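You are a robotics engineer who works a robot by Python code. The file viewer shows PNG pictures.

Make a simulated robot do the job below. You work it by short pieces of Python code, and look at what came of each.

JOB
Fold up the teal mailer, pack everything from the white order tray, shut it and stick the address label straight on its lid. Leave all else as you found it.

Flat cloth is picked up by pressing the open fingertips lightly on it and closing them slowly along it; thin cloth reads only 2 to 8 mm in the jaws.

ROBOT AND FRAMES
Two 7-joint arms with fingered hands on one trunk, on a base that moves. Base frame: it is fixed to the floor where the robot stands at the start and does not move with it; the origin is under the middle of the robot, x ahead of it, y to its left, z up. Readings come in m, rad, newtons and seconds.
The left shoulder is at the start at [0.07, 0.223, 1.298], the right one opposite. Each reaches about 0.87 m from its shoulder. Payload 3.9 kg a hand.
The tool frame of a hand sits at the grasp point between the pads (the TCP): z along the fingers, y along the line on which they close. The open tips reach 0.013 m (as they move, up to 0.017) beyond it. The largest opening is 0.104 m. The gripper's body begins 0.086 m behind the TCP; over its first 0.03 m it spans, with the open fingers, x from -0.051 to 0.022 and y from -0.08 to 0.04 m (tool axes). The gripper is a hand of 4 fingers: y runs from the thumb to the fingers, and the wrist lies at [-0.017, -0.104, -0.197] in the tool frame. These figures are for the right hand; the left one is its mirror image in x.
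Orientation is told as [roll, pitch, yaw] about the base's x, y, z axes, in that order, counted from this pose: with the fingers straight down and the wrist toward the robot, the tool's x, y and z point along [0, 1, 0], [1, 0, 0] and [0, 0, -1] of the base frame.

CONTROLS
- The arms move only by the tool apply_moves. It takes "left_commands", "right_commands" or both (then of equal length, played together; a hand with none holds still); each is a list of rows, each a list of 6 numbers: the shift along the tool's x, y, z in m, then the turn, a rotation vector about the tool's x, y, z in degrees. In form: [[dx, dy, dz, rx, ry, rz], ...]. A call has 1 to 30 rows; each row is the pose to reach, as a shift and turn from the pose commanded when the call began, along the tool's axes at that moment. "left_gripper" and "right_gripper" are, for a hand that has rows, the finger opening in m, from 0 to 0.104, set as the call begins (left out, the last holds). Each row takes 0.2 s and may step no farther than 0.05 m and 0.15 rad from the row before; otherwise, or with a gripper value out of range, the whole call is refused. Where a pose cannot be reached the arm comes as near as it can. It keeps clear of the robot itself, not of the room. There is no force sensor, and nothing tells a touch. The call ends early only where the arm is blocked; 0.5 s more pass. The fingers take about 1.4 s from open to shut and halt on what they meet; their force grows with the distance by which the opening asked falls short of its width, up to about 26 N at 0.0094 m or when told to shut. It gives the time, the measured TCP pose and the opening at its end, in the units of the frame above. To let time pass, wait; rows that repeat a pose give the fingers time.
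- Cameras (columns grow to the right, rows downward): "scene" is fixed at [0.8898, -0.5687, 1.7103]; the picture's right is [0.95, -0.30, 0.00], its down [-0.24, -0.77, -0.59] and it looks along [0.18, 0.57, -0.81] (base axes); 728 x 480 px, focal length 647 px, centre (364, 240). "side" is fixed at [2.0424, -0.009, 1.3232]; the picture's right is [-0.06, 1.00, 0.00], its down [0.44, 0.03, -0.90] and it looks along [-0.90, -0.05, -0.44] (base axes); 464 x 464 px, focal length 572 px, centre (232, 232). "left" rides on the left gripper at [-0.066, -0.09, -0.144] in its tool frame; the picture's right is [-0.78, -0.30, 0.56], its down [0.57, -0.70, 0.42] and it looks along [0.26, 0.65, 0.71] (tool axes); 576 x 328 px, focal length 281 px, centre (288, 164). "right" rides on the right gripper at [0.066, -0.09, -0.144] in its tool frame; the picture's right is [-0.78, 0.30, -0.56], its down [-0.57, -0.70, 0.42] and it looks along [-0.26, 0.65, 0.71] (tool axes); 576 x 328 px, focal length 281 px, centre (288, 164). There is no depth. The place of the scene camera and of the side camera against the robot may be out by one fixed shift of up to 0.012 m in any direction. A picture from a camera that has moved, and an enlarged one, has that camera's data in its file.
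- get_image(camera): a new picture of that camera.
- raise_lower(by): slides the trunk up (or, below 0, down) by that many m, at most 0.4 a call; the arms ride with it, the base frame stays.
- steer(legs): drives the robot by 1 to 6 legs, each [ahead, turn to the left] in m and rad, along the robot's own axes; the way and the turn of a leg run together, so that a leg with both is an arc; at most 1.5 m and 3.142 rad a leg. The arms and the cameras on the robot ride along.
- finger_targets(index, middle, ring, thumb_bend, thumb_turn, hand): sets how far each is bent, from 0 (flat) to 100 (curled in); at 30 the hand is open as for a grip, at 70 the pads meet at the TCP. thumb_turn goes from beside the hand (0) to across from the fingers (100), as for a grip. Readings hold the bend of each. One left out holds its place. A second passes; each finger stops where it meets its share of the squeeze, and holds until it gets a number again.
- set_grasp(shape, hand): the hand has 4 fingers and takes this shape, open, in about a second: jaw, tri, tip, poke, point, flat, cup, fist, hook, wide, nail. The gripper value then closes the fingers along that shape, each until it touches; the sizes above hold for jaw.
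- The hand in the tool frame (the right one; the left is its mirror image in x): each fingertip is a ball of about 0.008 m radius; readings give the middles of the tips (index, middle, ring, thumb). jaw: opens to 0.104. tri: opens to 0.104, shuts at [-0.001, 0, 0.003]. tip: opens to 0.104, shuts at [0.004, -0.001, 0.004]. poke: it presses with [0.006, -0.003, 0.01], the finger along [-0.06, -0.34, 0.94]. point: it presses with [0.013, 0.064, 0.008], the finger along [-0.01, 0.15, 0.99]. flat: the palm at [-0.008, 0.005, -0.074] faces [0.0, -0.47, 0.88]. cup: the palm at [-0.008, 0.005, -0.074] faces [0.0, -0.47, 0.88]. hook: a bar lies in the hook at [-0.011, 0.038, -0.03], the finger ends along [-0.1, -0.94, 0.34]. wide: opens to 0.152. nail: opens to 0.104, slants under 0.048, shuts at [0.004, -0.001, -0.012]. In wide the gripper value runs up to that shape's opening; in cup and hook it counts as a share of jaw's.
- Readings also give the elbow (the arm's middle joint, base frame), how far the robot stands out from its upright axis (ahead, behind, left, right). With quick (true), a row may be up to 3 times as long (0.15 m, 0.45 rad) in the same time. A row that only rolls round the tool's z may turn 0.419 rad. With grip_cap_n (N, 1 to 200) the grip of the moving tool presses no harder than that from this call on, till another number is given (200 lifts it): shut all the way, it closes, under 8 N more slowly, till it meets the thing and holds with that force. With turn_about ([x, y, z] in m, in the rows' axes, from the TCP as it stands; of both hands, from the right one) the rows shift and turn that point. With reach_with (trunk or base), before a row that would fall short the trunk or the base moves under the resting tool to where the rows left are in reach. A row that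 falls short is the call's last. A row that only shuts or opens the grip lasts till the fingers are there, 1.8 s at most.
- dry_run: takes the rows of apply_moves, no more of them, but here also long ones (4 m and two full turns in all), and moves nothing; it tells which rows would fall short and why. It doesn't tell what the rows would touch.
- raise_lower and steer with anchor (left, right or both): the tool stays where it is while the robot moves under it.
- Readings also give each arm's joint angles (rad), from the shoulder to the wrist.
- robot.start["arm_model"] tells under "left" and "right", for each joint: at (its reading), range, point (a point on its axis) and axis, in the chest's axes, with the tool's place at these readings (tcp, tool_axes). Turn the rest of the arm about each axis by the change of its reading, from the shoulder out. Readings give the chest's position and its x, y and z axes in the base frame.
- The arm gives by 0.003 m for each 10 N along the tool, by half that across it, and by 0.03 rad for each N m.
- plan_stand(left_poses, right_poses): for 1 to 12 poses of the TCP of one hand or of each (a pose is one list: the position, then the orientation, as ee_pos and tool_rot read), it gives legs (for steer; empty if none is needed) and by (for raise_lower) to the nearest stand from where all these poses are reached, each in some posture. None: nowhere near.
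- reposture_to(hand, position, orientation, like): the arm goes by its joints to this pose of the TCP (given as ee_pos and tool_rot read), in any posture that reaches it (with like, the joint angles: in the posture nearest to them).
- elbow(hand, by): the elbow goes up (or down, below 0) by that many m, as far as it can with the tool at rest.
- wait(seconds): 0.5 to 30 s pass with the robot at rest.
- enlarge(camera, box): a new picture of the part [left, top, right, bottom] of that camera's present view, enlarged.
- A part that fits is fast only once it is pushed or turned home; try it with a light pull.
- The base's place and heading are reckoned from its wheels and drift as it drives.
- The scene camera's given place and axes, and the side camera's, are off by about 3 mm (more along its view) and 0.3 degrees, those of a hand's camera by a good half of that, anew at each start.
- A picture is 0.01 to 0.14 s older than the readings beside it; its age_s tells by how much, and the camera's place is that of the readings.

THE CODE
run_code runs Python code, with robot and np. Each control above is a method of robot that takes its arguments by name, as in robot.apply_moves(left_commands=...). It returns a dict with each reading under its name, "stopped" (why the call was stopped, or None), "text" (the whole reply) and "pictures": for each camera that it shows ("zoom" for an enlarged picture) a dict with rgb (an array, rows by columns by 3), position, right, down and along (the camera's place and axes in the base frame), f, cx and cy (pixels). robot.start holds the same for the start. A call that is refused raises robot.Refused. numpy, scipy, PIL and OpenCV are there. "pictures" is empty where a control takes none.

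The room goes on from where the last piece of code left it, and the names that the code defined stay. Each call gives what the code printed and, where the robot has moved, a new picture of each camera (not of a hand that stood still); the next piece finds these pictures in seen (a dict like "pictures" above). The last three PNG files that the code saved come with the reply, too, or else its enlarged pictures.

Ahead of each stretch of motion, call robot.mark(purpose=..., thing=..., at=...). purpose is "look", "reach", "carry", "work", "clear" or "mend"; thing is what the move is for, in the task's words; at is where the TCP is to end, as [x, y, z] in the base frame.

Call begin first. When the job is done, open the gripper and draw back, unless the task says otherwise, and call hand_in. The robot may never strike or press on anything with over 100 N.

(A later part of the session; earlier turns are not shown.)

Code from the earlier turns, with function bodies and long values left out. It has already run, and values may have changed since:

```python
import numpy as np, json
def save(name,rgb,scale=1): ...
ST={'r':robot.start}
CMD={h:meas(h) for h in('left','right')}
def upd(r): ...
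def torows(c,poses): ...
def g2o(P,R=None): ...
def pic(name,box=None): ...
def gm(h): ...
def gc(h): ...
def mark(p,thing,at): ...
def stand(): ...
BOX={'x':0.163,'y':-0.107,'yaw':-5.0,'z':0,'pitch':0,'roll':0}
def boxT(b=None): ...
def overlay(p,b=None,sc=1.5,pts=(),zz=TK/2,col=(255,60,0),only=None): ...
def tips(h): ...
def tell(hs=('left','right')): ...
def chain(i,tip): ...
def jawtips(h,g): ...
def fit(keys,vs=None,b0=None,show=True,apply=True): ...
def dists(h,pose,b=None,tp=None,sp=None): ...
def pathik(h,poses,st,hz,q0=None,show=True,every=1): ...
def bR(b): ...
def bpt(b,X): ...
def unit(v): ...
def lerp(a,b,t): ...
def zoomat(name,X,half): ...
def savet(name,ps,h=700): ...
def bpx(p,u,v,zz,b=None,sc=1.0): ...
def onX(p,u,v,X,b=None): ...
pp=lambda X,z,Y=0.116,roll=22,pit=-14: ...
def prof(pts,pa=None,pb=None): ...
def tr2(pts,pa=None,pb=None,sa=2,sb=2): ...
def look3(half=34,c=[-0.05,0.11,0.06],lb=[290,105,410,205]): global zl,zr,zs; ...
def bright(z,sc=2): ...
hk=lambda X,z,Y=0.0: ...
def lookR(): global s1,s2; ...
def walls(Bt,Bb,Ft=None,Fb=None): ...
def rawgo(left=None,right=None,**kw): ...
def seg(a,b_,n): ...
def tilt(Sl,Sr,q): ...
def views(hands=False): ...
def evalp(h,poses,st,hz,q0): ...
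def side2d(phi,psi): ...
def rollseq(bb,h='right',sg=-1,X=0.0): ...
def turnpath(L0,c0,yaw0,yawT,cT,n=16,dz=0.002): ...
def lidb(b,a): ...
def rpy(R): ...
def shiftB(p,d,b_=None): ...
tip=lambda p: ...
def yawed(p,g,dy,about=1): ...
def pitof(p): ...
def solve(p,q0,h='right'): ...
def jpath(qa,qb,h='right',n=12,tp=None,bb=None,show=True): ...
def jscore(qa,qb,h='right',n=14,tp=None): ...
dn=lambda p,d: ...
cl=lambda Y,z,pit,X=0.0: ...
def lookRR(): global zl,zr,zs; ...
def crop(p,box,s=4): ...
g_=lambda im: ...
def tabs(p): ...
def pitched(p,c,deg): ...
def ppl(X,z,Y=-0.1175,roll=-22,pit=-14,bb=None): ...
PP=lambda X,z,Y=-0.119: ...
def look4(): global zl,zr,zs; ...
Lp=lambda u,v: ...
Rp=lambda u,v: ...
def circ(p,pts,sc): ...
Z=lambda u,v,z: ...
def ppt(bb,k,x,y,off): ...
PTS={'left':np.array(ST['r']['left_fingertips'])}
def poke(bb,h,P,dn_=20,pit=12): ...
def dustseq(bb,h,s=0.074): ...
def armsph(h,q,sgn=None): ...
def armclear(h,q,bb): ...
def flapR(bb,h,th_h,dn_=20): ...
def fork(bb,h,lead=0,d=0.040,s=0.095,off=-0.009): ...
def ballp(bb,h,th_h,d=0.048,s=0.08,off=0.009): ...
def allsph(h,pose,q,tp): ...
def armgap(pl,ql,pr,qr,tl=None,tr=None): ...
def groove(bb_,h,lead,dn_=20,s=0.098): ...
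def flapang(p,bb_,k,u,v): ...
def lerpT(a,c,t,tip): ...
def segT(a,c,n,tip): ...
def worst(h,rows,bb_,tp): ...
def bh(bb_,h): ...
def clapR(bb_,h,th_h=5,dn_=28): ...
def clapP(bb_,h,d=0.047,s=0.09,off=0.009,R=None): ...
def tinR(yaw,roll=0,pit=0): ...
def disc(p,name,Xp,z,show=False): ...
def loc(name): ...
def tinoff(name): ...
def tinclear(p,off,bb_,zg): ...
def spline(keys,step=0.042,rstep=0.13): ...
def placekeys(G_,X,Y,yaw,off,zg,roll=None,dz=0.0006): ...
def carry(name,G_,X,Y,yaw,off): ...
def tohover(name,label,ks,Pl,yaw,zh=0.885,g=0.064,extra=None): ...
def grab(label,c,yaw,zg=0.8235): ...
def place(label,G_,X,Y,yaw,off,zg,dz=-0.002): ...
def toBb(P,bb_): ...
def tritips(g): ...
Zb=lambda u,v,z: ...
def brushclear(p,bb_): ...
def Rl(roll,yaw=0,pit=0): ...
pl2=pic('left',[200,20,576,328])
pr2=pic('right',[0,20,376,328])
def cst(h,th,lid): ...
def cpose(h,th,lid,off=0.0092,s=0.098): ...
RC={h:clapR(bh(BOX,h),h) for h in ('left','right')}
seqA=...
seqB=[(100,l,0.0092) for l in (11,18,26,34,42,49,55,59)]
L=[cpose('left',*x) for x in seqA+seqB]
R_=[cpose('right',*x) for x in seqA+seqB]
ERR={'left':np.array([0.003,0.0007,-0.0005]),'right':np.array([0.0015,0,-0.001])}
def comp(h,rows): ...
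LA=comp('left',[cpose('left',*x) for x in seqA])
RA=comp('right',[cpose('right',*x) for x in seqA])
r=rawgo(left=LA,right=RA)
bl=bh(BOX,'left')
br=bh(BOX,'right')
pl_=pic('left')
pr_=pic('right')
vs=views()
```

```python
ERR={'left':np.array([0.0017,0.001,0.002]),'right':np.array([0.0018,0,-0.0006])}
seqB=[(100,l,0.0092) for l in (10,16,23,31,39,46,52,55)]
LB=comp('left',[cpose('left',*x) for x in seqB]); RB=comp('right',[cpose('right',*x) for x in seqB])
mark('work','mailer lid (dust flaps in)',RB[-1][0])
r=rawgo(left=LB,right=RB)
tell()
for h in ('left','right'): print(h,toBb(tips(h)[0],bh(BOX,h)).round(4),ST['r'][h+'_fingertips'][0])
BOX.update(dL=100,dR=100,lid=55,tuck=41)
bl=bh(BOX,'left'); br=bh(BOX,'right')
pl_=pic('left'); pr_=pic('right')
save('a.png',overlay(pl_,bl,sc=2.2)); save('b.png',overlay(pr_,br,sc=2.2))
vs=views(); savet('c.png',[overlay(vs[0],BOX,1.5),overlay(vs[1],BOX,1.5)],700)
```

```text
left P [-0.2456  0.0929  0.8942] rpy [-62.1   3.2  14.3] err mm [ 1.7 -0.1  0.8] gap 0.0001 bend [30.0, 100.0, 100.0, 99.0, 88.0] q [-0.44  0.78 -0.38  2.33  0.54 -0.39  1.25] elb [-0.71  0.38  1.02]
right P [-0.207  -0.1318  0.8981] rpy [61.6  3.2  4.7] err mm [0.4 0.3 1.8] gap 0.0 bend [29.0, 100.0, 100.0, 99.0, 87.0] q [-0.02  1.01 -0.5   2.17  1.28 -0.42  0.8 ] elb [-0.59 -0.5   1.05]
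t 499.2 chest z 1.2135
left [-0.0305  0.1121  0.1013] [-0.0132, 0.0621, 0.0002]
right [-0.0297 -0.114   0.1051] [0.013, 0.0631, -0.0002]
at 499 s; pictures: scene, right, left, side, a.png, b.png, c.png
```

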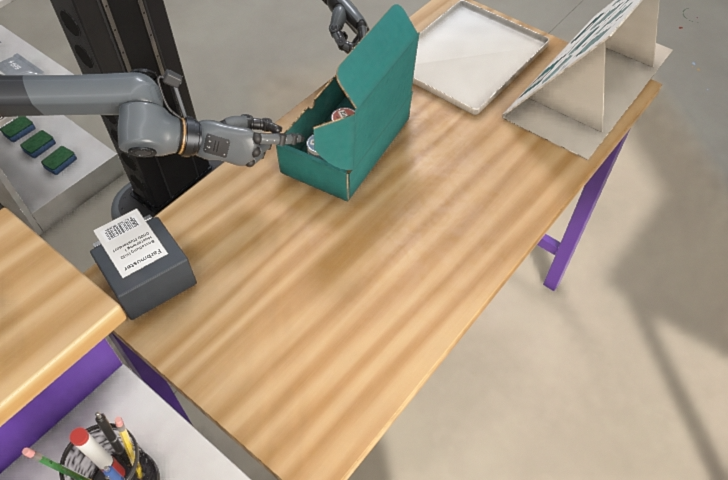

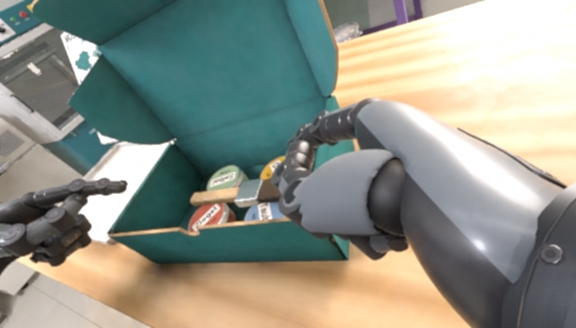

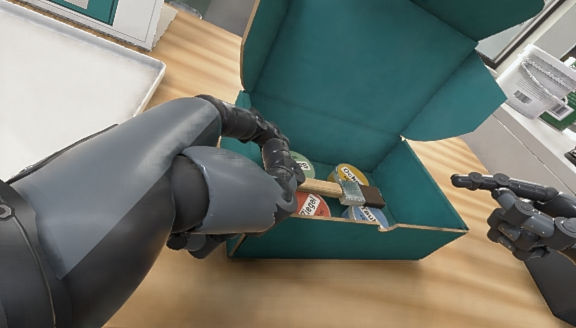

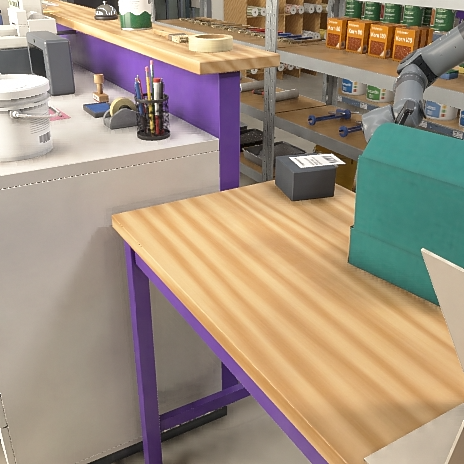

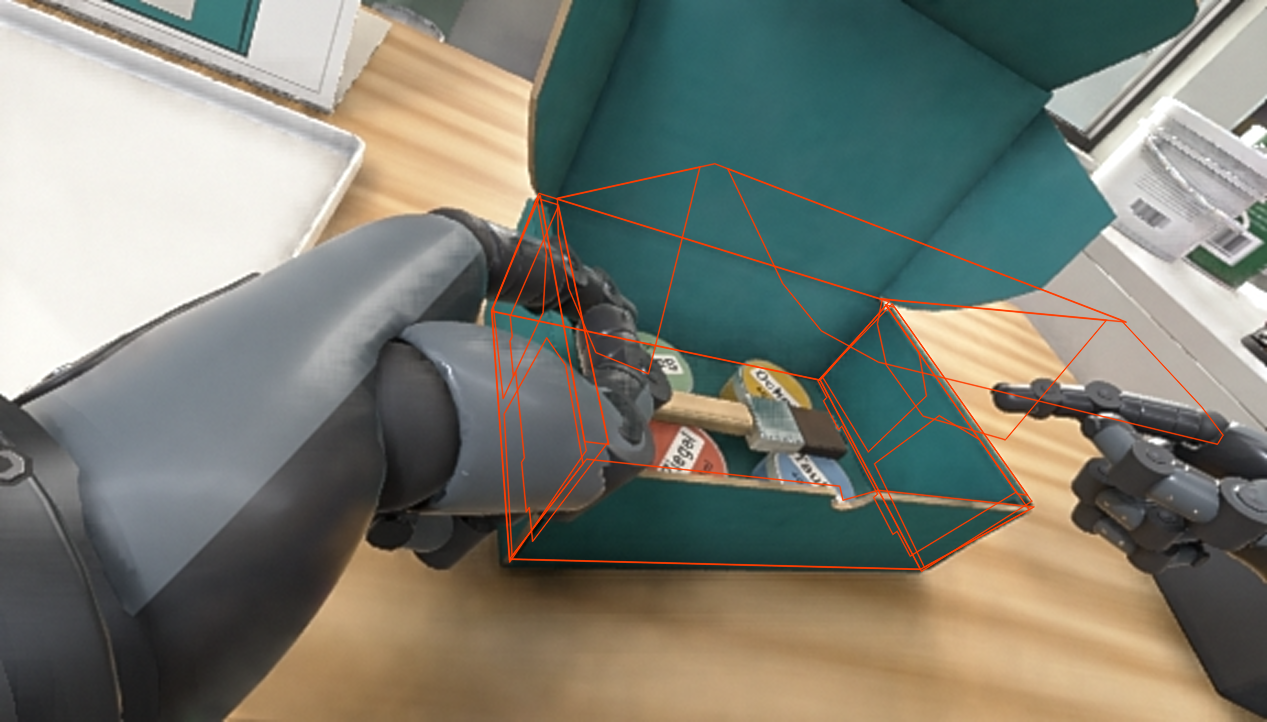

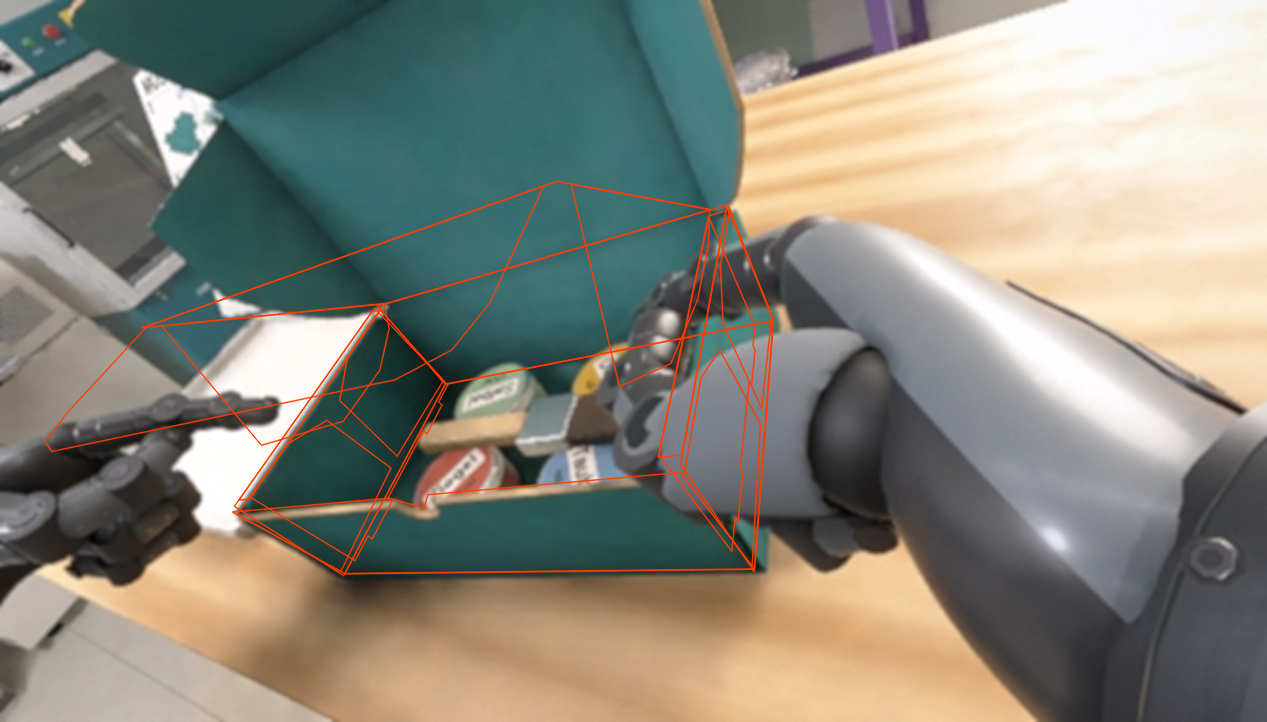

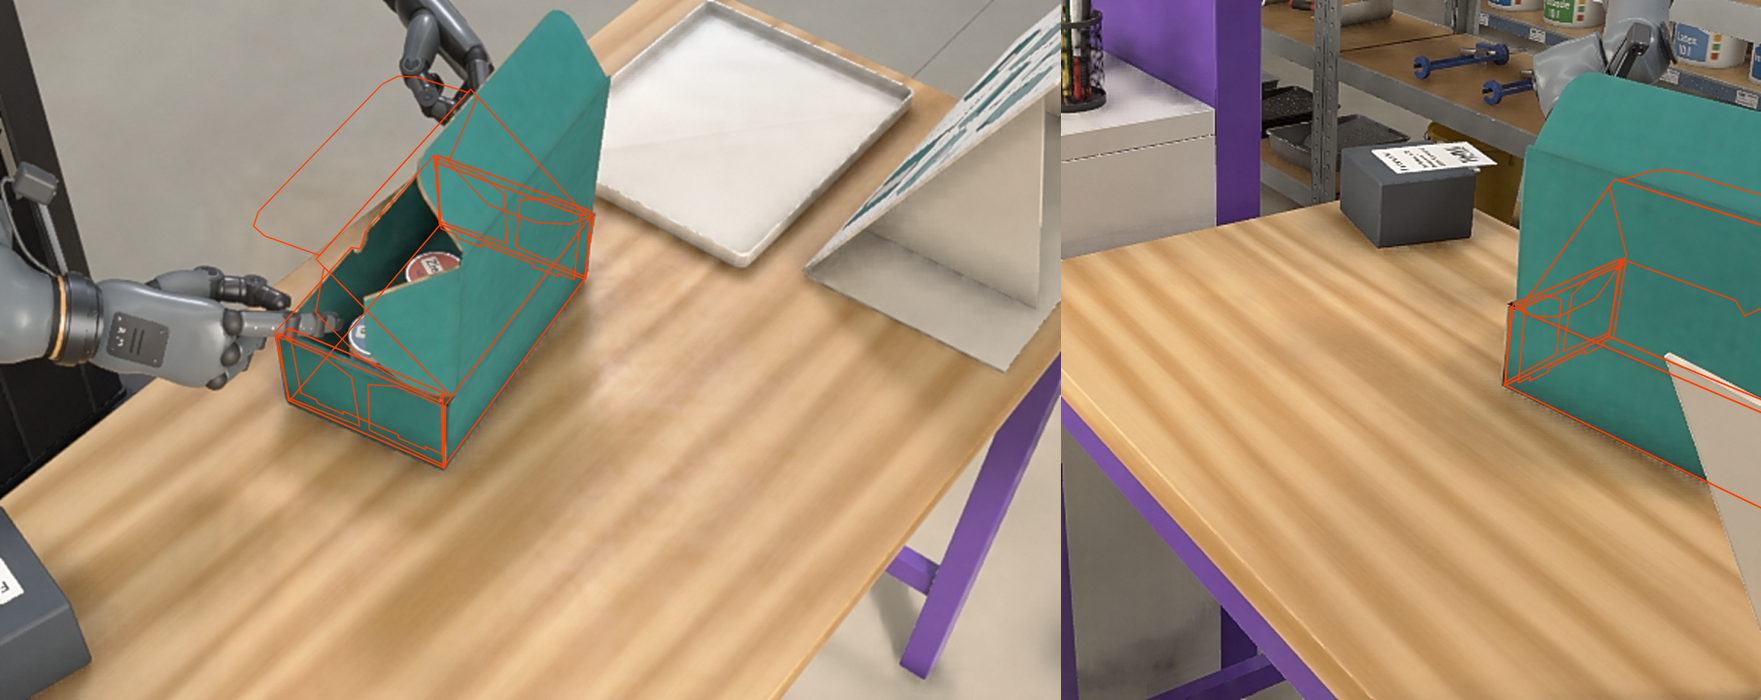

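```python
BOX.update(dL=53,dR=52,lid=-1,tuck=41)
b_=fit(['x','y','yaw','lid','tuck','dR'],apply=False,show=False)
for i in range(4): print(i,np.round(chain(i,PTS['right'][i]),4).tolist())
print('jaw shut',np.round(chain(3,jawtips('right',0.0)[3]),4).tolist())
print('jaw .04',np.round(chain(3,jawtips('right',0.04)[3]),4).tolist(), np.round(chain(0,jawtips('right',0.04)[0]),4).tolist())
bl=bh(BOX,'left'); br=bh(BOX,'right')
pl_=pic('left'); pr_=pic('right')
save('a.png',overlay(pl_,bl,sc=2.2)); save('b.png',overlay(pr_,br,sc=2.2))
savet('c.png',[pic('left',[380,140,576,270]),pic('right',[0,140,196,270]),zoomat('scene',gm('right')[0],45)],500)
```

```text
fit {'x': -0.1307, 'y': -0.0032, 'yaw': 9.5577, 'lid': -0.7324, 'tuck': 38.9407, 'dR': 50.8373} cost 1232 -> 1157
0 [[0.0125, 0.028, -0.079], [0.0128, 0.0555, -0.0421], [0.0129, 0.0627, -0.0171], [0.013, 0.0632, 0.0]]
1 [[-0.011, 0.034, -0.081], [-0.0111, 0.0253, -0.0328], [-0.0111, -0.0039, -0.0396], [-0.0111, -0.0073, -0.0563]]
2 [[-0.035, 0.028, -0.081], [-0.0324, 0.0177, -0.0362], [-0.0309, -0.0089, -0.0448], [-0.03, -0.0101, -0.0609]]
3 [[0.0, -0.04, -0.095], [0.0083, -0.0117, -0.0575], [0.0139, 0.0127, -0.0368], [0.0176, 0.0306, -0.0258]]
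jaw shut [[0.0, -0.04, -0.095], [0.0, -0.0258, -0.0502], [0.0, -0.0162, -0.0197], [0.0, -0.009, 0.003]]
jaw .04 [[0.0, -0.04, -0.095], [0.0, -0.044, -0.0482], [0.0, -0.0373, -0.0169], [0.0, -0.0286, 0.0022]] [[0.0125, 0.028, -0.079], [0.0107, 0.0432, -0.0356], [0.0096, 0.0374, -0.0102], [0.0089, 0.0276, 0.0036]]
at 499 s; pictures: a.png, b.png, c.png
```

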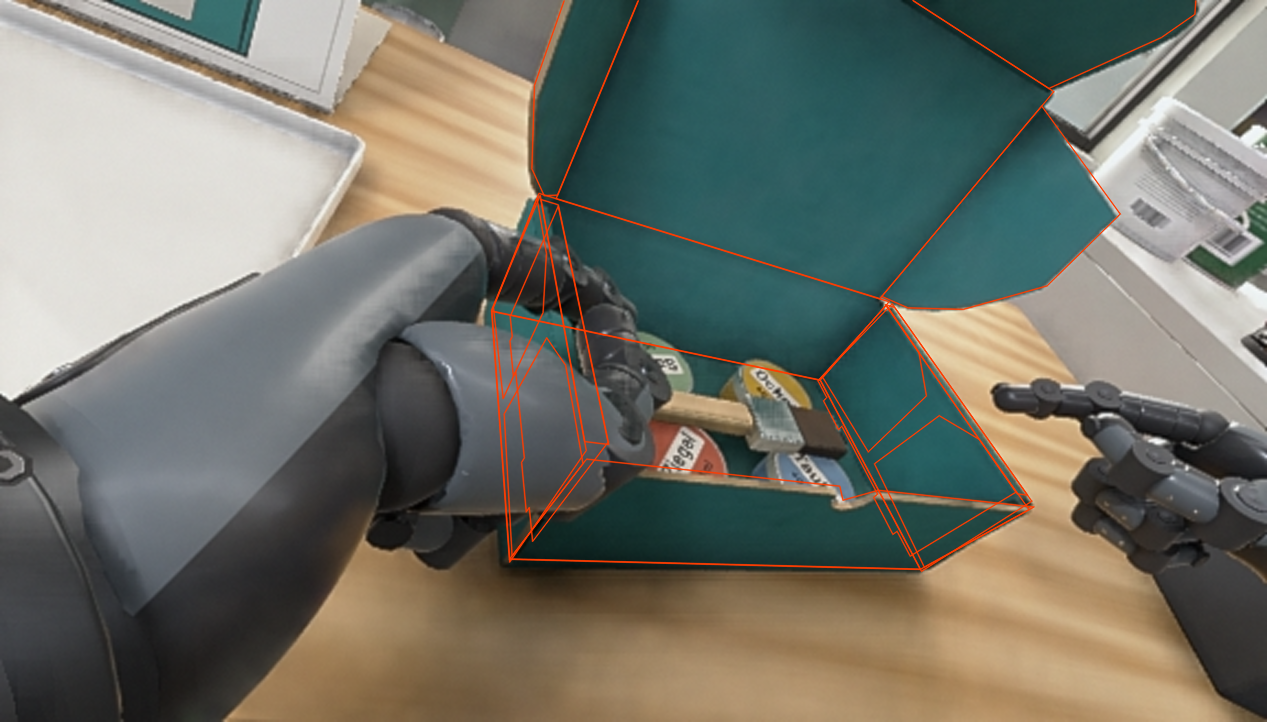

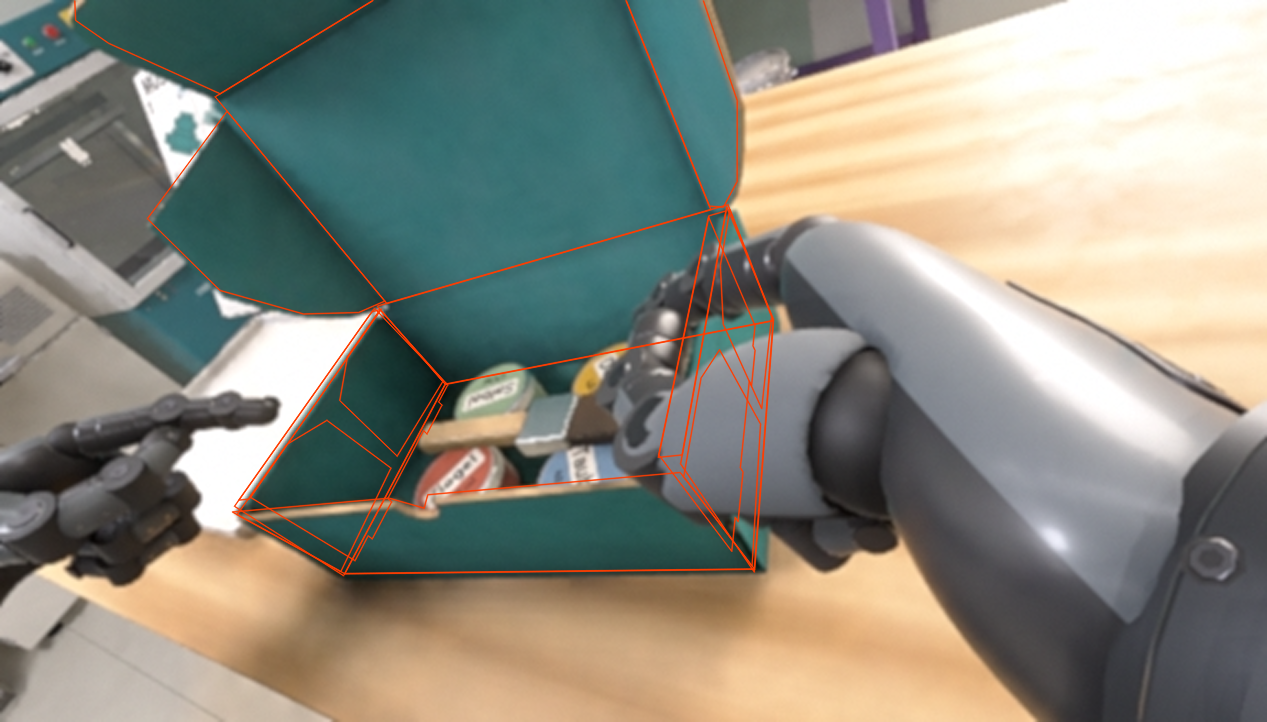

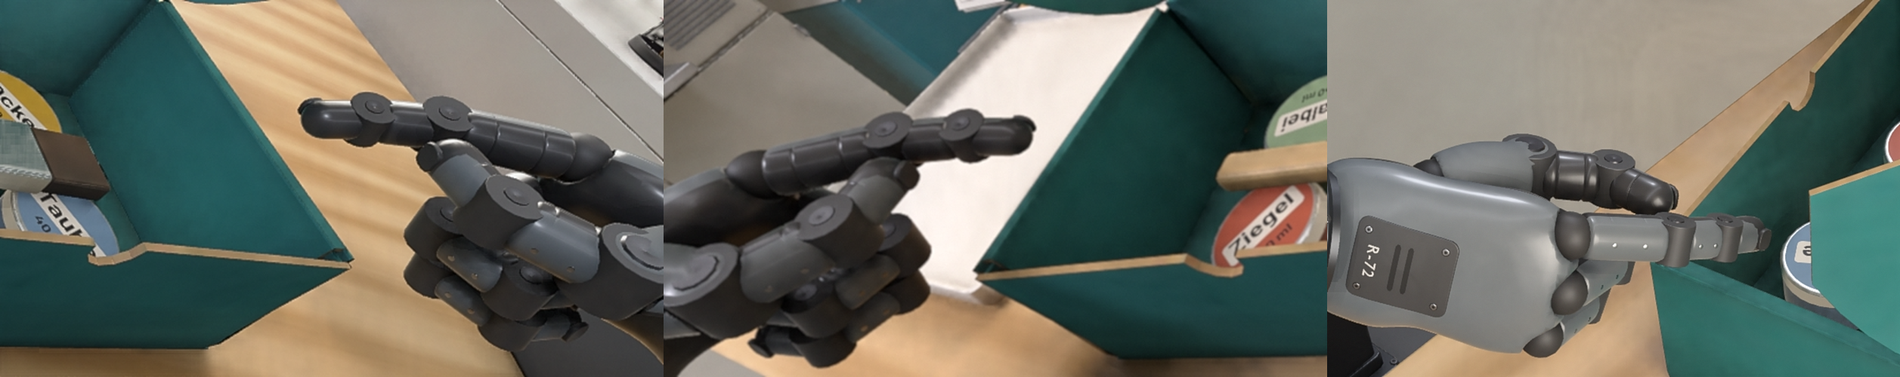

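```python
BOX.update(dL=52,dR=51,lid=-0.7,tuck=39.5)
mark('mend','mailer lid and dust flaps',bpt(BOX,[0.04,-0.13,0.18]))
for h in ('left','right'):
    upd(robot.finger_targets(thumb_bend=80,hand=h))
    print(h,ST['r'][h+'_fingertips'],ST['r'][h+'_bend'])
CT={h:np.array(ST['r'][h+'_fingertips']) for h in ('left','right')}
for h in CT: print(np.linalg.norm(CT[h][0]-CT[h][3]))
print(np.round(chain(3,CT['right'][3]),4))
```

```text
left [[-0.0132, 0.0621, 0.0002], [0.0106, -0.0075, -0.0559], [0.0301, -0.0094, -0.0609], [-0.0192, 0.0118, -0.0096]] [30.0, 100.0, 100.0, 84.0, 87.0]
right [[0.013, 0.0631, -0.0002], [-0.0111, -0.0073, -0.0563], [-0.03, -0.0101, -0.0609], [0.0188, 0.0109, -0.0086]] [29.0, 100.0, 100.0, 84.0, 87.0]
0.05195045716834454
0.053188720608790735
[[ 0.     -0.04   -0.095 ]
 [ 0.0088 -0.0161 -0.0545]
 [ 0.0149  0.0001 -0.0269]
 [ 0.0188  0.0109 -0.0086]]
at 501 s; pictures: scene, right, left, side
```

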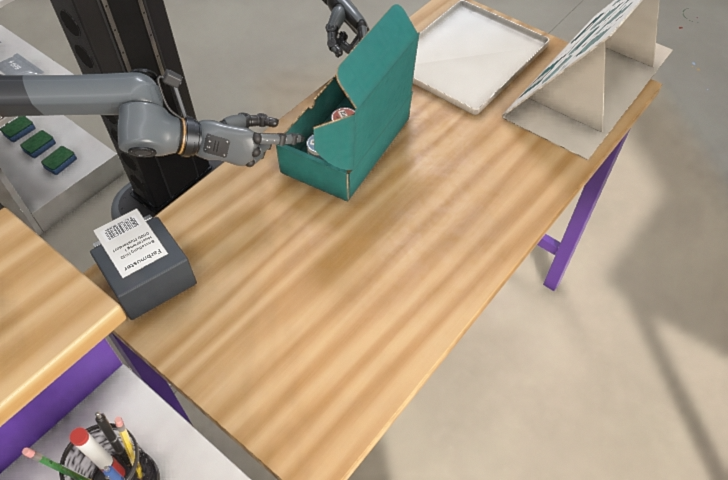

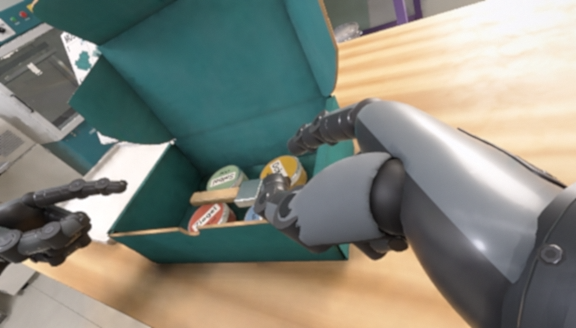

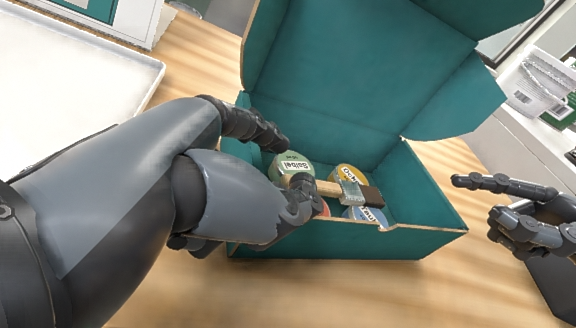

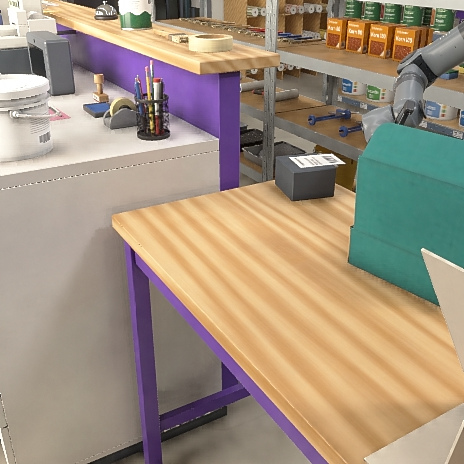

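```python
from scipy.optimize import brentq
r=robot.get_image(camera='side'); print({k:r[k] for k in r if 'fingertips' in k or 'bend' in k})
def frame2(a,b_):
    a=unit(a); c=unit(np.cross(a,b_)); return np.c_[a,np.cross(c,a),c]
def corner(h,lid,th,s_t,dS,y_i=0.094,tilt=25,gap=0.0,B0=None,ret=False):
    sg=1 if h=='left' else -1; k='dL' if sg==1 else 'dR'; bb=dict(bh(B0 or BOX,h),lid=lid,dL=th,dR=th)
    ti,tt=CT[h][0],CT[h][3]; D=np.linalg.norm(ti-tt)
    Pi=ppt(bb,'lid',0.148+s_t+dS,sg*y_i,0.0094+gap)
    f=lambda d: np.linalg.norm(Pi-ppt(bb,k,0.148+s_t,sg*(0.113+d),0.0094))-D
    d=brentq(f,0.005,0.07); Pt=ppt(bb,k,0.148+s_t,sg*(0.113+d),0.0094)
    zw=bR(bb)@np.array([0,-sg*np.cos(np.radians(tilt)),-np.sin(np.radians(tilt))])
    R=frame2(Pi-Pt,zw)@frame2(ti-tt,np.array([0,0,1.])).T
    p=(Pt-R@tt,R)
    return (p,bb,d) if ret else p
def rep(h,p,bb):
    n,ds=dists(h,p,bb,CT[h]); n=np.array(n); k='dL' if h=='left' else 'dR'; out=[]
    for kk,d in ds.items():
        d=d.copy()
        if kk==k: d[(n=='thT')]=9
        if kk=='lid': d[(n=='idxT')]=9
        out.append((round(float(d.min()),4),kk,str(n[d.argmin()])))
    return sorted(out)[:3]
seqC=[(4,102,0.097,0.018),(11,102,0.097,0.014),(18,102,0.097,0.010),(26,102,0.098,0.005),(34,102,0.099,0.0),(42,101,0.10,-0.005),(50,100,0.101,-0.009),(57,99,0.102,-0.012),(63,97,0.103,-0.014)]
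for h in ('left','right'):
    rows=[]
    for x in seqC:
        p,bb,d=corner(h,*x,ret=True); rows.append(p)
        print(h[0],x[:2],'d %.3f'%d,np.degrees(rpy(p[1])).round(0),rep(h,p,bb))
    o=pathik(h,rows,stand(),ST['r']['chest position'][2],every=4)
    print([armclear(h,x[0],bh(BOX,h)) for x in o[::4]])
```

```text
{}
l (4, 102) d 0.033 [-58. -32. -11.] [(-0.0012, 'lid', 'idx2'), (0.0002, 'dL', 'idx2'), (0.0107, 'tuck', 'idx2')]
l (11, 102) d 0.035 [-58. -34. -11.] [(-0.0005, 'lid', 'idx2'), (0.001, 'dL', 'idx2'), (0.0145, 'tuck', 'idx2')]
l (18, 102) d 0.036 [-58. -36. -11.] [(0.0003, 'lid', 'idx2'), (0.0017, 'dL', 'idx2'), (0.0185, 'tuck', 'idx2')]
l (26, 102) d 0.037 [-58. -38. -11.] [(0.0011, 'lid', 'idx3'), (0.0026, 'dL', 'idx2'), (0.0227, 'tuck', 'idx2')]
l (34, 102) d 0.037 [-58. -39. -12.] [(0.0014, 'lid', 'idx3'), (0.0034, 'dL', 'idx2'), (0.0268, 'tuck', 'idx2')]
l (42, 101) d 0.037 [-57. -41. -13.] [(0.0017, 'lid', 'idx3'), (0.0044, 'dL', 'idx2'), (0.0313, 'tuck', 'idx2')]
l (50, 100) d 0.036 [-55. -43. -15.] [(0.0021, 'lid', 'idx3'), (0.0051, 'dL', 'idx2'), (0.0292, 'oL', 'ring1')]
l (57, 99) d 0.035 [-53. -46. -18.] [(0.0023, 'lid', 'idx3'), (0.0057, 'dL', 'idx2'), (0.0189, 'tray', 'wrist')]
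l (63, 97) d 0.033 [-51. -48. -22.] [(0.0026, 'lid', 'idx3'), (0.0063, 'dL', 'idx2'), (0.0091, 'tray', 'wrist')]
l 0 [-0.112  0.119  0.951] e 0.0000 q [ 0.06  0.38  0.1   1.8   1.7  -0.98 -0.36] mg 0.71(4) elb [-0.56  0.3   0.95] wr [-0.21  0.32  0.97]
l 4 [-0.156  0.11   0.92 ] e 0.0000 q [-0.08  0.29  0.12  1.85  1.8  -1.01 -0.63] mg 0.66(4) elb [-0.61  0.27  0.94] wr [-0.26  0.31  0.92]
l 8 [-0.175  0.111  0.878] e 0.0000 q [-0.06  0.26  0.16  1.68  1.93 -1.18 -0.97] mg 0.67(2) elb [-0.6   0.27  0.93] wr [-0.26  0.32  0.87]
[('tray', 0, 0.087), ('tray', 0, 0.05), ('tray', 0, 0.009)]
r (4, 102) d 0.035 [ 59. -31.  30.] [(-0.0014, 'lid', 'idx2'), (0.0, 'dR', 'idx2'), (0.0106, 'tuck', 'idx2')]
r (11, 102) d 0.036 [ 59. -33.  29.] [(-0.0007, 'lid', 'idx2'), (0.0008, 'dR', 'idx2'), (0.0144, 'tuck', 'idx2')]
r (18, 102) d 0.038 [ 58. -35.  30.] [(0.0, 'lid', 'idx2'), (0.0015, 'dR', 'idx2'), (0.0184, 'tuck', 'idx2')]
r (26, 102) d 0.038 [ 58. -37.  30.] [(0.0009, 'lid', 'idx2'), (0.0023, 'dR', 'idx2'), (0.0225, 'tuck', 'idx2')]
r (34, 102) d 0.039 [ 58. -39.  30.] [(0.0013, 'lid', 'idx3'), (0.0032, 'dR', 'idx2'), (0.0122, 'printer', 'wrist')]
r (42, 101) d 0.038 [ 57. -40.  32.] [(0.0001, 'printer', 'wrist'), (0.0016, 'lid', 'idx3'), (0.0041, 'dR', 'idx2')]
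r (50, 100) d 0.037 [ 56. -43.  34.] [(-0.0123, 'printer', 'wrist'), (0.002, 'lid', 'idx3'), (0.0049, 'dR', 'idx2')]
r (57, 99) d 0.036 [ 54. -46.  36.] [(-0.0206, 'printer', 'wrist'), (0.0022, 'lid', 'idx3'), (0.0054, 'dR', 'idx2')]
r (63, 97) d 0.035 [ 51. -48.  40.] [(-0.024, 'printer', 'wrist'), (0.0025, 'lid', 'idx3'), (0.0061, 'dR', 'idx2')]
r 0 [-0.074 -0.112  0.951] e 0.0000 q [ 0.44  0.44 -0.13  1.39  1.91 -1.12 -0.5 ] mg 0.84(2) elb [-0.45 -0.37  0.99] wr [-0.1  -0.33  0.97]
r 4 [-0.118 -0.117  0.92 ] e 0.0000 q [ 0.27  0.38 -0.05  1.47  1.95 -1.17 -0.7 ] mg 0.78(2) elb [-0.5  -0.36  0.96] wr [-0.15 -0.34  0.92]
r 8 [-0.136 -0.124  0.877] e 0.0000 q [ 0.32  0.32 -0.01  1.25  2.01 -1.38 -1.04] mg 0.63(6) elb [-0.49 -0.34  0.96] wr [-0.15 -0.35  0.87]
[('printer', 0, 0.058), ('printer', 0, 0.011), ('printer', 0, -0.025)]
at 501 s; pictures: none, as the robot has not moved
```

```python
def corner(h,lid,th,s_t,dS,y_i=0.095,rho=25,gap=0.0,B0=None,ret=False):
    sg=1 if h=='left' else -1; k='dL' if sg==1 else 'dR'; bb=dict(bh(B0 or BOX,h),lid=lid,dL=th,dR=th)
    ti,tt=CT[h][0],CT[h][3]; D=np.linalg.norm(ti-tt)
    Pi=ppt(bb,'lid',0.148+s_t+dS,sg*y_i,0.0094+gap)
    f=lambda d: np.linalg.norm(Pi-ppt(bb,k,0.148+s_t,sg*(0.113+d),0.0094))-D
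    d=brentq(f,0.005,0.07); Pt=ppt(bb,k,0.148+s_t,sg*(0.113+d),0.0094)
    A_=boxT(bb)['lid'][:3,:3]
    zw=-sg*np.cos(np.radians(rho))*A_[:,1]-np.sin(np.radians(rho))*A_[:,0]
    R=frame2(Pi-Pt,zw)@frame2(ti-tt,np.array([0,0,1.])).T
    p=(Pt-R@tt,R)
    return (p,bb,d) if ret else p
for h in ('right','left'):
  for lid,th,dSs in ((4,102,(0.008,0.0)),(60,98,(-0.014,-0.024))):
    for dS in dSs:
      for rho in (20,35,50):
        p,bb,d=corner(h,lid,th,0.10,dS,rho=rho,ret=True)
        o=pathik(h,[p],stand(),ST['r']['chest position'][2],show=False)[0]
        print(h[0],lid,dS,rho,'d %.3f'%d,np.degrees(rpy(p[1])).round(0),rep(h,p,bb),'e%.3f mg%.2f'%(o[1],o[2]),armclear(h,o[0],bb))
```

```text
r 4 0.008 20 d 0.038 [ 67. -19.  25.] [(0.0006, 'lid', 'idx2'), (0.0018, 'dR', 'idx2'), (0.0186, 'tuck', 'idx2')] e0.000 mg0.89 ('printer', 0, 0.064)
r 4 0.008 35 d 0.038 [ 51. -20.  28.] [(-0.0019, 'lid', 'idx2'), (-0.0004, 'dR', 'idx2'), (0.0121, 'tuck', 'idx2')] e0.000 mg0.89 ('printer', 0, 0.106)
r 4 0.008 50 d 0.038 [ 36. -21.  31.] [(-0.005, 'lid', 'idx2'), (-0.004, 'dR', 'idx2'), (0.005, 'tuck', 'idx2')] e0.000 mg0.73 ('printer', 6, 0.143)
r 4 0.0 20 d 0.039 [ 68. -10.  24.] [(0.0011, 'lid', 'idx3'), (0.0028, 'dR', 'idx2'), (0.0261, 'tuck', 'idx2')] e0.000 mg0.94 ('printer', 0, 0.076)
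r 4 0.0 35 d 0.039 [ 53. -11.  27.] [(-0.0001, 'lid', 'idx2'), (0.0014, 'dR', 'idx2'), (0.0181, 'tuck', 'idx1')] e0.000 mg0.88 ('printer', 0, 0.123)
r 4 0.0 50 d 0.039 [ 37. -12.  30.] [(-0.0026, 'lid', 'idx2'), (-0.0012, 'dR', 'idx2'), (0.0079, 'tuck', 'idx1')] e0.000 mg0.74 ('tuck', 1, 0.144)
r 60 -0.014 20 d 0.036 [ 51. -46.  37.] [(-0.0217, 'printer', 'wrist'), (0.0023, 'lid', 'idx3'), (0.0055, 'dR', 'idx2')] e0.000 mg0.73 ('printer', 0, -0.023)
r 60 -0.014 35 d 0.036 [ 30. -47.  42.] [(0.0024, 'lid', 'idx3'), (0.0049, 'printer', 'wrist'), (0.0061, 'dR', 'idx2')] e0.000 mg0.95 ('printer', 3, 0.0)
r 60 -0.014 50 d 0.036 [ 10. -46.  46.] [(0.0022, 'lid', 'idx3'), (0.0057, 'dR', 'idx2'), (0.0138, 'sR', 'thT')] e0.000 mg0.68 ('printer', 0, 0.036)
r 60 -0.024 20 d 0.031 [ 59. -34.  33.] [(-0.015, 'printer', 'wrist'), (0.0027, 'lid', 'idx3'), (0.0066, 'dR', 'idx2')] e0.000 mg0.77 ('printer', 0, -0.016)
r 60 -0.024 35 d 0.031 [ 39. -35.  37.] [(0.0033, 'lid', 'idx3'), (0.0082, 'dR', 'idx2'), (0.0177, 'sR', 'thT')] e0.000 mg0.83 ('printer', 0, 0.025)
r 60 -0.024 50 d 0.031 [ 17. -35.  41.] [(0.0035, 'lid', 'idx3'), (0.0076, 'dR', 'th3'), (0.0177, 'sR', 'thT')] e0.000 mg0.57 ('printer', 0, 0.068)
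l 4 0.008 20 d 0.037 [-66. -20.  -6.] [(0.0008, 'lid', 'idx2'), (0.0021, 'dL', 'idx2'), (0.0187, 'tuck', 'idx2')] e0.000 mg0.66 ('tray', 0, 0.095)
l 4 0.008 35 d 0.037 [-51. -21.  -9.] [(-0.0017, 'lid', 'idx2'), (-0.0002, 'dL', 'idx2'), (0.0122, 'tuck', 'idx2')] e0.000 mg0.52 ('tray', 0, 0.137)
l 4 0.008 50 d 0.037 [-36. -22. -12.] [(-0.0048, 'lid', 'idx2'), (-0.0038, 'dL', 'idx2'), (0.0051, 'tuck', 'idx2')] e0.000 mg0.42 ('dL', 1, 0.169)
l 4 0.0 20 d 0.038 [-68. -11.  -6.] [(0.0012, 'lid', 'idx3'), (0.003, 'dL', 'idx2'), (0.0262, 'tuck', 'idx2')] e0.000 mg0.62 ('tray', 0, 0.108)
l 4 0.0 35 d 0.038 [-52. -12.  -9.] [(0.0002, 'lid', 'idx2'), (0.0016, 'dL', 'idx2'), (0.0182, 'tuck', 'idx1')] e0.000 mg0.51 ('tray', 0, 0.154)
l 4 0.0 50 d 0.038 [-37. -13. -12.] [(-0.0024, 'lid', 'idx2'), (-0.001, 'dL', 'idx2'), (0.0081, 'tuck', 'idx1')] e0.000 mg0.41 ('tuck', 1, 0.154)
l 60 -0.014 20 d 0.034 [-50. -47. -18.] [(0.0024, 'lid', 'idx3'), (0.0058, 'dL', 'idx2'), (0.0148, 'sL', 'th3')] e0.000 mg0.91 ('table', 1, 0.011)
l 60 -0.014 35 d 0.034 [-29. -47. -24.] [(0.0025, 'lid', 'idx3'), (0.0064, 'dL', 'idx2'), (0.0151, 'sL', 'thT')] e0.000 mg0.67 ('table', 1, 0.062)
l 60 -0.014 50 d 0.034 [ -9. -46. -29.] [(0.0023, 'lid', 'idx3'), (0.006, 'dL', 'idx2'), (0.0151, 'sL', 'thT')] e0.000 mg0.50 ('table', 1, 0.1)
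l 60 -0.024 20 d 0.029 [-59. -34. -14.] [(0.0029, 'lid', 'idx3'), (0.0068, 'dL', 'idx2'), (0.0191, 'sL', 'thT')] e0.000 mg0.87 ('table', 1, 0.022)
l 60 -0.024 35 d 0.029 [-38. -35. -18.] [(0.0035, 'lid', 'idx3'), (0.0085, 'dL', 'idx2'), (0.0191, 'sL', 'thT')] e0.000 mg0.62 ('table', 1, 0.077)
l 60 -0.024 50 d 0.029 [-17. -34. -23.] [(0.0036, 'lid', 'idx3'), (0.0077, 'dL', 'th3'), (0.0191, 'sL', 'thT')] e0.000 mg0.42 ('table', 1, 0.123)
at 501 s; pictures: none, as the robot has not moved
```

```python
def foldpose(h,th,lid,off,R,s_t=0.102,B0=None):
    sg=1 if h=='left' else -1; k='dL' if sg==1 else 'dR'; bb=dict(bh(B0 or BOX,h),lid=lid,dL=th,dR=th)
    d=0.0385+0.008*np.radians(102-th)
    return (ppt(bb,k,0.148+s_t,sg*(0.113+d),off)-R@CT[h][3],R),bb
def planC(h):
    sg=1 if h=='left' else -1; bb0=bh(BOX,h)
    R0=corner(h,2,102,0.102,0.004,rho=27)[1]
    pre,_=foldpose(h,52,-0.7,0.028,R0)
    c0=gc(h); ti=CT[h][0]
    def at(X,t): 
        R=lerp(c0,pre,t)[1]; return (bpt(bb0,[X[0],sg*X[1],X[2]])-R@ti,R)
    keys=[c0,at([-0.022,0.150,0.122],0.15),at([0.02,0.182,0.152],0.45),at([0.075,0.176,0.176],0.85),pre]
    A_=spline(keys)
    F_=[foldpose(h,th,lid,off,R0) for th,lid,off in ((52,-0.7,0.014),(60,-0.7,0.0094),(72,-0.5,0.0094),(84,0,0.0094),(95,1,0.0094))]
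    C_=[]
    for lid in (2,8,15,22,30,38,46,53,59,63):
        t=(lid-2)/61; th=102 if lid<35 else 102-4*(lid-35)/28
        p,bb,d=corner(h,lid,th,0.102-0.001*t,0.004-0.025*t,rho=27+18*t,ret=True); C_.append((p,bb))
    return A_,F_,C_
PLC={h:planC(h) for h in ('left','right')}
for h in PLC:
    A_,F_,C_=PLC[h]; print(h,len(A_),worst(h,A_,bh(BOX,h),CT[h]))
    for p,bb in F_+C_: print(' ',round(bb['dL']),bb['lid'],toBb(p[0]+p[1]@CT[h][0],bb).round(3),rep(h,p,bb))
    rows=A_+[p for p,_ in F_+C_]
    o=pathik(h,rows,stand(),ST['r']['chest position'][2],every=6); print([armclear(h,x[0],bh(BOX,h)) for x in o[::3]+o[-1:]])
```

```text
left 6 [(0.036, 'sL'), (0.031, 'dL'), (0.021, 'dL'), (0.026, 'dL'), (0.026, 'dL'), (0.019, 'dL')]
  52 -0.7 [0.104 0.133 0.184] [(0.01, 'dL', 'th3'), (0.0249, 'lid', 'idx3'), (0.0372, 'tuck', 'idxT')]
  60 -0.7 [0.098 0.124 0.184] [(0.0065, 'dL', 'th3'), (0.014, 'lid', 'idx3'), (0.0301, 'tuck', 'idxT')]
  72 -0.5 [0.093 0.116 0.184] [(0.0017, 'dL', 'idxT'), (0.0052, 'lid', 'idx3'), (0.0254, 'tuck', 'idx3')]
  84 0 [0.09  0.107 0.184] [(-0.0006, 'lid', 'idx3'), (0.0007, 'dL', 'idx3'), (0.0206, 'tuck', 'idx2')]
  95 1 [0.088 0.1   0.184] [(-0.0009, 'lid', 'idx3'), (0.0007, 'dL', 'idx2'), (0.018, 'tuck', 'idx2')]
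  102 2 [0.088 0.095 0.183] [(0.0003, 'lid', 'idx2'), (0.0018, 'dL', 'idx2'), (0.0176, 'tuck', 'idx2')]
  102 8 [0.077 0.095 0.181] [(0.0006, 'lid', 'idx2'), (0.002, 'dL', 'idx2'), (0.0189, 'tuck', 'idx2')]
  102 15 [0.065 0.095 0.177] [(0.0009, 'lid', 'idx2'), (0.0024, 'dL', 'idx2'), (0.0205, 'tuck', 'idx2')]
  102 22 [0.054 0.095 0.172] [(0.0013, 'lid', 'idx3'), (0.0029, 'dL', 'idx2'), (0.0215, 'tuck', 'idx1')]
  102 30 [0.042 0.095 0.165] [(0.0015, 'lid', 'idx3'), (0.0035, 'dL', 'idx2'), (0.0225, 'tuck', 'idx1')]
  102 38 [0.032 0.095 0.157] [(0.0018, 'lid', 'idx3'), (0.0045, 'dL', 'idx2'), (0.0239, 'tuck', 'idx1')]
  100 46 [0.024 0.095 0.147] [(0.0023, 'lid', 'idx3'), (0.0057, 'dL', 'idx2'), (0.0257, 'tuck', 'idx1')]
  99 53 [0.018 0.095 0.138] [(0.0027, 'lid', 'idx3'), (0.0069, 'dL', 'idx2'), (0.0271, 'tuck', 'idx1')]
  99 59 [0.014 0.095 0.131] [(0.003, 'lid', 'idx3'), (0.008, 'dL', 'idx2'), (0.0191, 'sL', 'thT')]
  98 63 [0.012 0.095 0.125] [(0.0032, 'lid', 'idx3'), (0.0083, 'dL', 'th3'), (0.0128, 'sL', 'thT')]
l 0 [-0.245  0.127  0.908] e 0.0000 q [-0.46  1.03 -0.33  2.33  0.64 -0.22  1.31] mg 0.18(4) elb [-0.69  0.43  1.07] wr [-0.38  0.28  0.99]
l 6 [-0.11   0.159  0.958] e 0.0000 q [ 0.48  1.35 -1.06  1.73  0.32  0.47  1.85] mg 0.78(4) elb [-0.51  0.45  1.15] wr [-0.21  0.35  1.01]
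l 12 [-0.129  0.118  0.953] e 0.0000 q [ 0.36  1.3  -0.94  1.87  0.34  0.31  1.69] mg 0.64(4) elb [-0.52  0.45  1.13] wr [-0.23  0.31  1.01]
l 18 [-0.172  0.12   0.896] e 0.0000 q [-0.12  1.01 -0.56  1.96  0.    0.16  1.11] mg 0.55(4) elb [-0.62  0.42  1.05] wr [-0.31  0.28  0.96]
l 20 [-0.174  0.122  0.882] e 0.0000 q [-0.17  0.93 -0.52  1.95 -0.09  0.16  1.  ] mg 0.57(4) elb [-0.63  0.41  1.03] wr [-0.32  0.28  0.95]
[('table', 0, 0.166), ('table', 1, 0.138), ('tray', 1, 0.089), ('tray', 1, 0.096), ('tray', 1, 0.1), ('table', 1, 0.107), ('table', 1, 0.091), ('table', 1, 0.085)]
right 6 [(0.039, 'sR'), (0.03, 'dR'), (0.02, 'dR'), (0.026, 'dR'), (0.025, 'dR'), (0.018, 'dR')]
  52 -0.7 [ 0.106 -0.133  0.184] [(0.01, 'dR', 'th3'), (0.026, 'lid', 'idx3'), (0.038, 'tuck', 'idxT')]
  60 -0.7 [ 0.099 -0.124  0.184] [(0.0064, 'dR', 'th3'), (0.0151, 'lid', 'idx3'), (0.0308, 'tuck', 'idxT')]
  72 -0.5 [ 0.095 -0.116  0.184] [(0.0032, 'dR', 'idxT'), (0.0065, 'lid', 'idx3'), (0.0261, 'tuck', 'idx3')]
  84 0 [ 0.092 -0.108  0.184] [(0.0008, 'lid', 'idx3'), (0.002, 'dR', 'idx3'), (0.0213, 'tuck', 'idx2')]
  95 1 [ 0.09  -0.1    0.184] [(0.0005, 'lid', 'idx3'), (0.002, 'dR', 'idx2'), (0.0186, 'tuck', 'idx2')]
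  102 2 [ 0.088 -0.095  0.183] [(0.0001, 'lid', 'idx2'), (0.0015, 'dR', 'idx2'), (0.0175, 'tuck', 'idx2')]
  102 8 [ 0.077 -0.095  0.181] [(0.0003, 'lid', 'idx2'), (0.0018, 'dR', 'idx2'), (0.0188, 'tuck', 'idx2')]
  102 15 [ 0.065 -0.095  0.177] [(0.0007, 'lid', 'idx2'), (0.0022, 'dR', 'idx2'), (0.0204, 'tuck', 'idx2')]
  102 22 [ 0.054 -0.095  0.172] [(0.0012, 'lid', 'idx3'), (0.0026, 'dR', 'idx2'), (0.0213, 'tuck', 'idx1')]
  102 30 [ 0.042 -0.095  0.165] [(0.0014, 'lid', 'idx3'), (0.0033, 'dR', 'idx2'), (0.0223, 'tuck', 'idx1')]
  102 38 [ 0.032 -0.095  0.157] [(0.0017, 'lid', 'idx3'), (0.0042, 'dR', 'idx2'), (0.0236, 'tuck', 'idx1')]
  100 46 [ 0.024 -0.095  0.147] [(0.0022, 'lid', 'idx3'), (0.0054, 'dR', 'idx2'), (0.0253, 'tuck', 'idx1')]
  99 53 [ 0.018 -0.095  0.138] [(0.0025, 'lid', 'idx3'), (0.0066, 'dR', 'idx2'), (0.0267, 'tuck', 'idx1')]
  99 59 [ 0.014 -0.095  0.131] [(0.0029, 'lid', 'idx3'), (0.0077, 'dR', 'idx2'), (0.0178, 'sR', 'thT')]
  98 63 [ 0.012 -0.095  0.125] [(0.0031, 'lid', 'idx3'), (0.0082, 'dR', 'th3'), (0.0113, 'sR', 'thT')]
r 0 [-0.195 -0.165  0.91 ] e 0.0000 q [-0.05  0.98 -0.33  2.11  1.61 -0.56  0.48] mg 0.41(4) elb [-0.59 -0.5   1.04] wr [-0.27 -0.36  0.99]
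r 6 [-0.058 -0.148  0.959] e 0.0000 q [ 0.52  0.61 -0.24  1.38  1.88 -1.09 -0.14] mg 0.91(6) elb [-0.44 -0.4   1.02] wr [-0.09 -0.36  1.01]
r 12 [-0.09  -0.116  0.953] e 0.0000 q [ 0.39  0.59 -0.25  1.61  1.77 -1.   -0.1 ] mg 0.91(4) elb [-0.47 -0.4   1.  ] wr [-0.13 -0.33  1.01]
r 18 [-0.13  -0.131  0.896] e 0.0000 q [ 0.1   0.54 -0.19  1.83  1.66 -0.83 -0.69] mg 0.68(4) elb [-0.55 -0.4   0.97] wr [-0.21 -0.33  0.96]
r 20 [-0.131 -0.134  0.881] e 0.0000 q [ 0.05  0.51 -0.18  1.84  1.64 -0.8  -0.84] mg 0.67(4) elb [-0.57 -0.4   0.96] wr [-0.22 -0.33  0.95]
[('printer', 0, 0.067), ('printer', 0, 0.088), ('printer', 0, 0.094), ('printer', 0, 0.095), ('printer', 0, 0.094), ('printer', 0, 0.075), ('printer', 0, 0.047), ('printer', 0, 0.036)]
at 501 s; pictures: none, as the robot has not moved
```

```python
def apprC(h,ts=(0.15,0.45,0.85),n=None):
    sg=1 if h=='left' else -1; bb0=bh(BOX,h)
    R0=corner(h,2,102,0.102,0.004,rho=27)[1]
    pre,_=foldpose(h,52,-0.7,0.028,R0)
    c0=gc(h); ti=CT[h][0]
    def at(X,t): 
        R=lerp(c0,pre,t)[1]; return (bpt(bb0,[X[0],sg*X[1],X[2]])-R@ti,R)
    keys=[c0,at([-0.022,0.150,0.125],ts[0]),at([0.02,0.182,0.156],ts[1]),at([0.075,0.176,0.178],ts[2]),pre]
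    return spline(keys,step=0.03,rstep=0.09)
for ts in ((0.15,0.45,0.85),(0.5,0.85,1.0),(0.7,1.0,1.0)):
    A_=apprC('left',ts); o=pathik('left',A_,stand(),ST['r']['chest position'][2],show=False)
    print(ts,len(A_),[np.round(x[0][4:6],1).tolist() for x in o],min(worst('left',A_,bh(BOX,'left'),CT['left'])))
    A_=apprC('right',ts); print('   R',len(A_),min(worst('right',A_,bh(BOX,'right'),CT['right'])))
```

```text
(0.15, 0.45, 0.85) 9 [[0.6, -0.3], [0.7, -0.2], [0.7, 0.0], [0.7, 0.2], [0.7, 0.3], [0.5, 0.4], [0.4, 0.5], [0.4, 0.5], [0.3, 0.5]] (0.019, 'dL')
   R 9 (0.018, 'dR')
(0.5, 0.85, 1.0) 10 [[0.6, -0.2], [0.7, -0.1], [0.7, 0.1], [0.6, 0.3], [0.6, 0.4], [0.5, 0.5], [0.4, 0.5], [0.3, 0.6], [0.3, 0.5], [0.3, 0.5]] (0.019, 'dL')
   R 10 (0.018, 'dR')
(0.7, 1.0, 1.0) 11 [[0.6, -0.3], [0.6, -0.1], [0.7, 0.1], [0.6, 0.2], [0.6, 0.4], [0.5, 0.5], [0.4, 0.5], [0.4, 0.6], [0.4, 0.6], [0.3, 0.5], [0.3, 0.5]] (0.017, 'sL')
   R 11 (0.018, 'dR')
at 501 s; pictures: none, as the robot has not moved
```

```python
AL=PLC['left'][0]; AR=PLC['right'][0]
allL=AL+[p for p,_ in PLC['left'][1]+PLC['left'][2]]; allR=AR+[p for p,_ in PLC['right'][1]+PLC['right'][2]]
r=robot.dry_run(left_commands=torows(CMD['left'],[g2o(*w) for w in allL]),right_commands=torows(CMD['right'],[g2o(*w) for w in allR])); print(r['text'][:120])
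if 'every row' in r['text']:
    mark('mend','mailer lid and dust flaps',AR[-1][0])
    r=rawgo(left=AL,right=AR)
    tell()
    CT={h:np.array(ST['r'][h+'_fingertips']) for h in ('left','right')}; print(CT)
    bl=bh(BOX,'left'); br=bh(BOX,'right')
    pl_=pic('left'); pr_=pic('right')
    save('a.png',overlay(pl_,bl,sc=2.2)); save('b.png',overlay(pr_,br,sc=2.2))
```

```text
every row is in reach
left fingertips at the last pose, as now bent (base frame): [[1.235, 0.358, 0.927], [1.258, 0.446,
left P [-0.1002  0.174   0.9562] rpy [-60.7 -14.2  -7.2] err mm [ 3.2  3.2 -1.6] gap 0.0378 bend [30.0, 100.0, 100.0, 85.0, 87.0] q [ 0.6   1.36 -1.19  1.67  0.41  0.54  1.81] elb [-0.5   0.45  1.16]
right P [-0.0477 -0.1584  0.9566] rpy [ 61.  -13.2  25.8] err mm [-0.3 -1.  -2. ] gap 0.0381 bend [29.0, 100.0, 100.0, 85.0, 87.0] q [ 0.59  0.69 -0.34  1.29  2.02 -1.07 -0.21] elb [-0.42 -0.42  1.05]
t 503.3 chest z 1.2145
{'left': array([[-0.0132,  0.0621,  0.0002],
       [ 0.0106, -0.0075, -0.0559],
       [ 0.0301, -0.0094, -0.0609],
       [-0.0193,  0.0113, -0.0088]]), 'right': array([[ 0.013 ,  0.0631, -0.0002],
       [-0.0111, -0.0073, -0.0563],
       [-0.03  , -0.0101, -0.0609],
       [ 0.0186,  0.0104, -0.0075]])}
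at 503 s; pictures: scene, right, left, side, a.png, b.png
```

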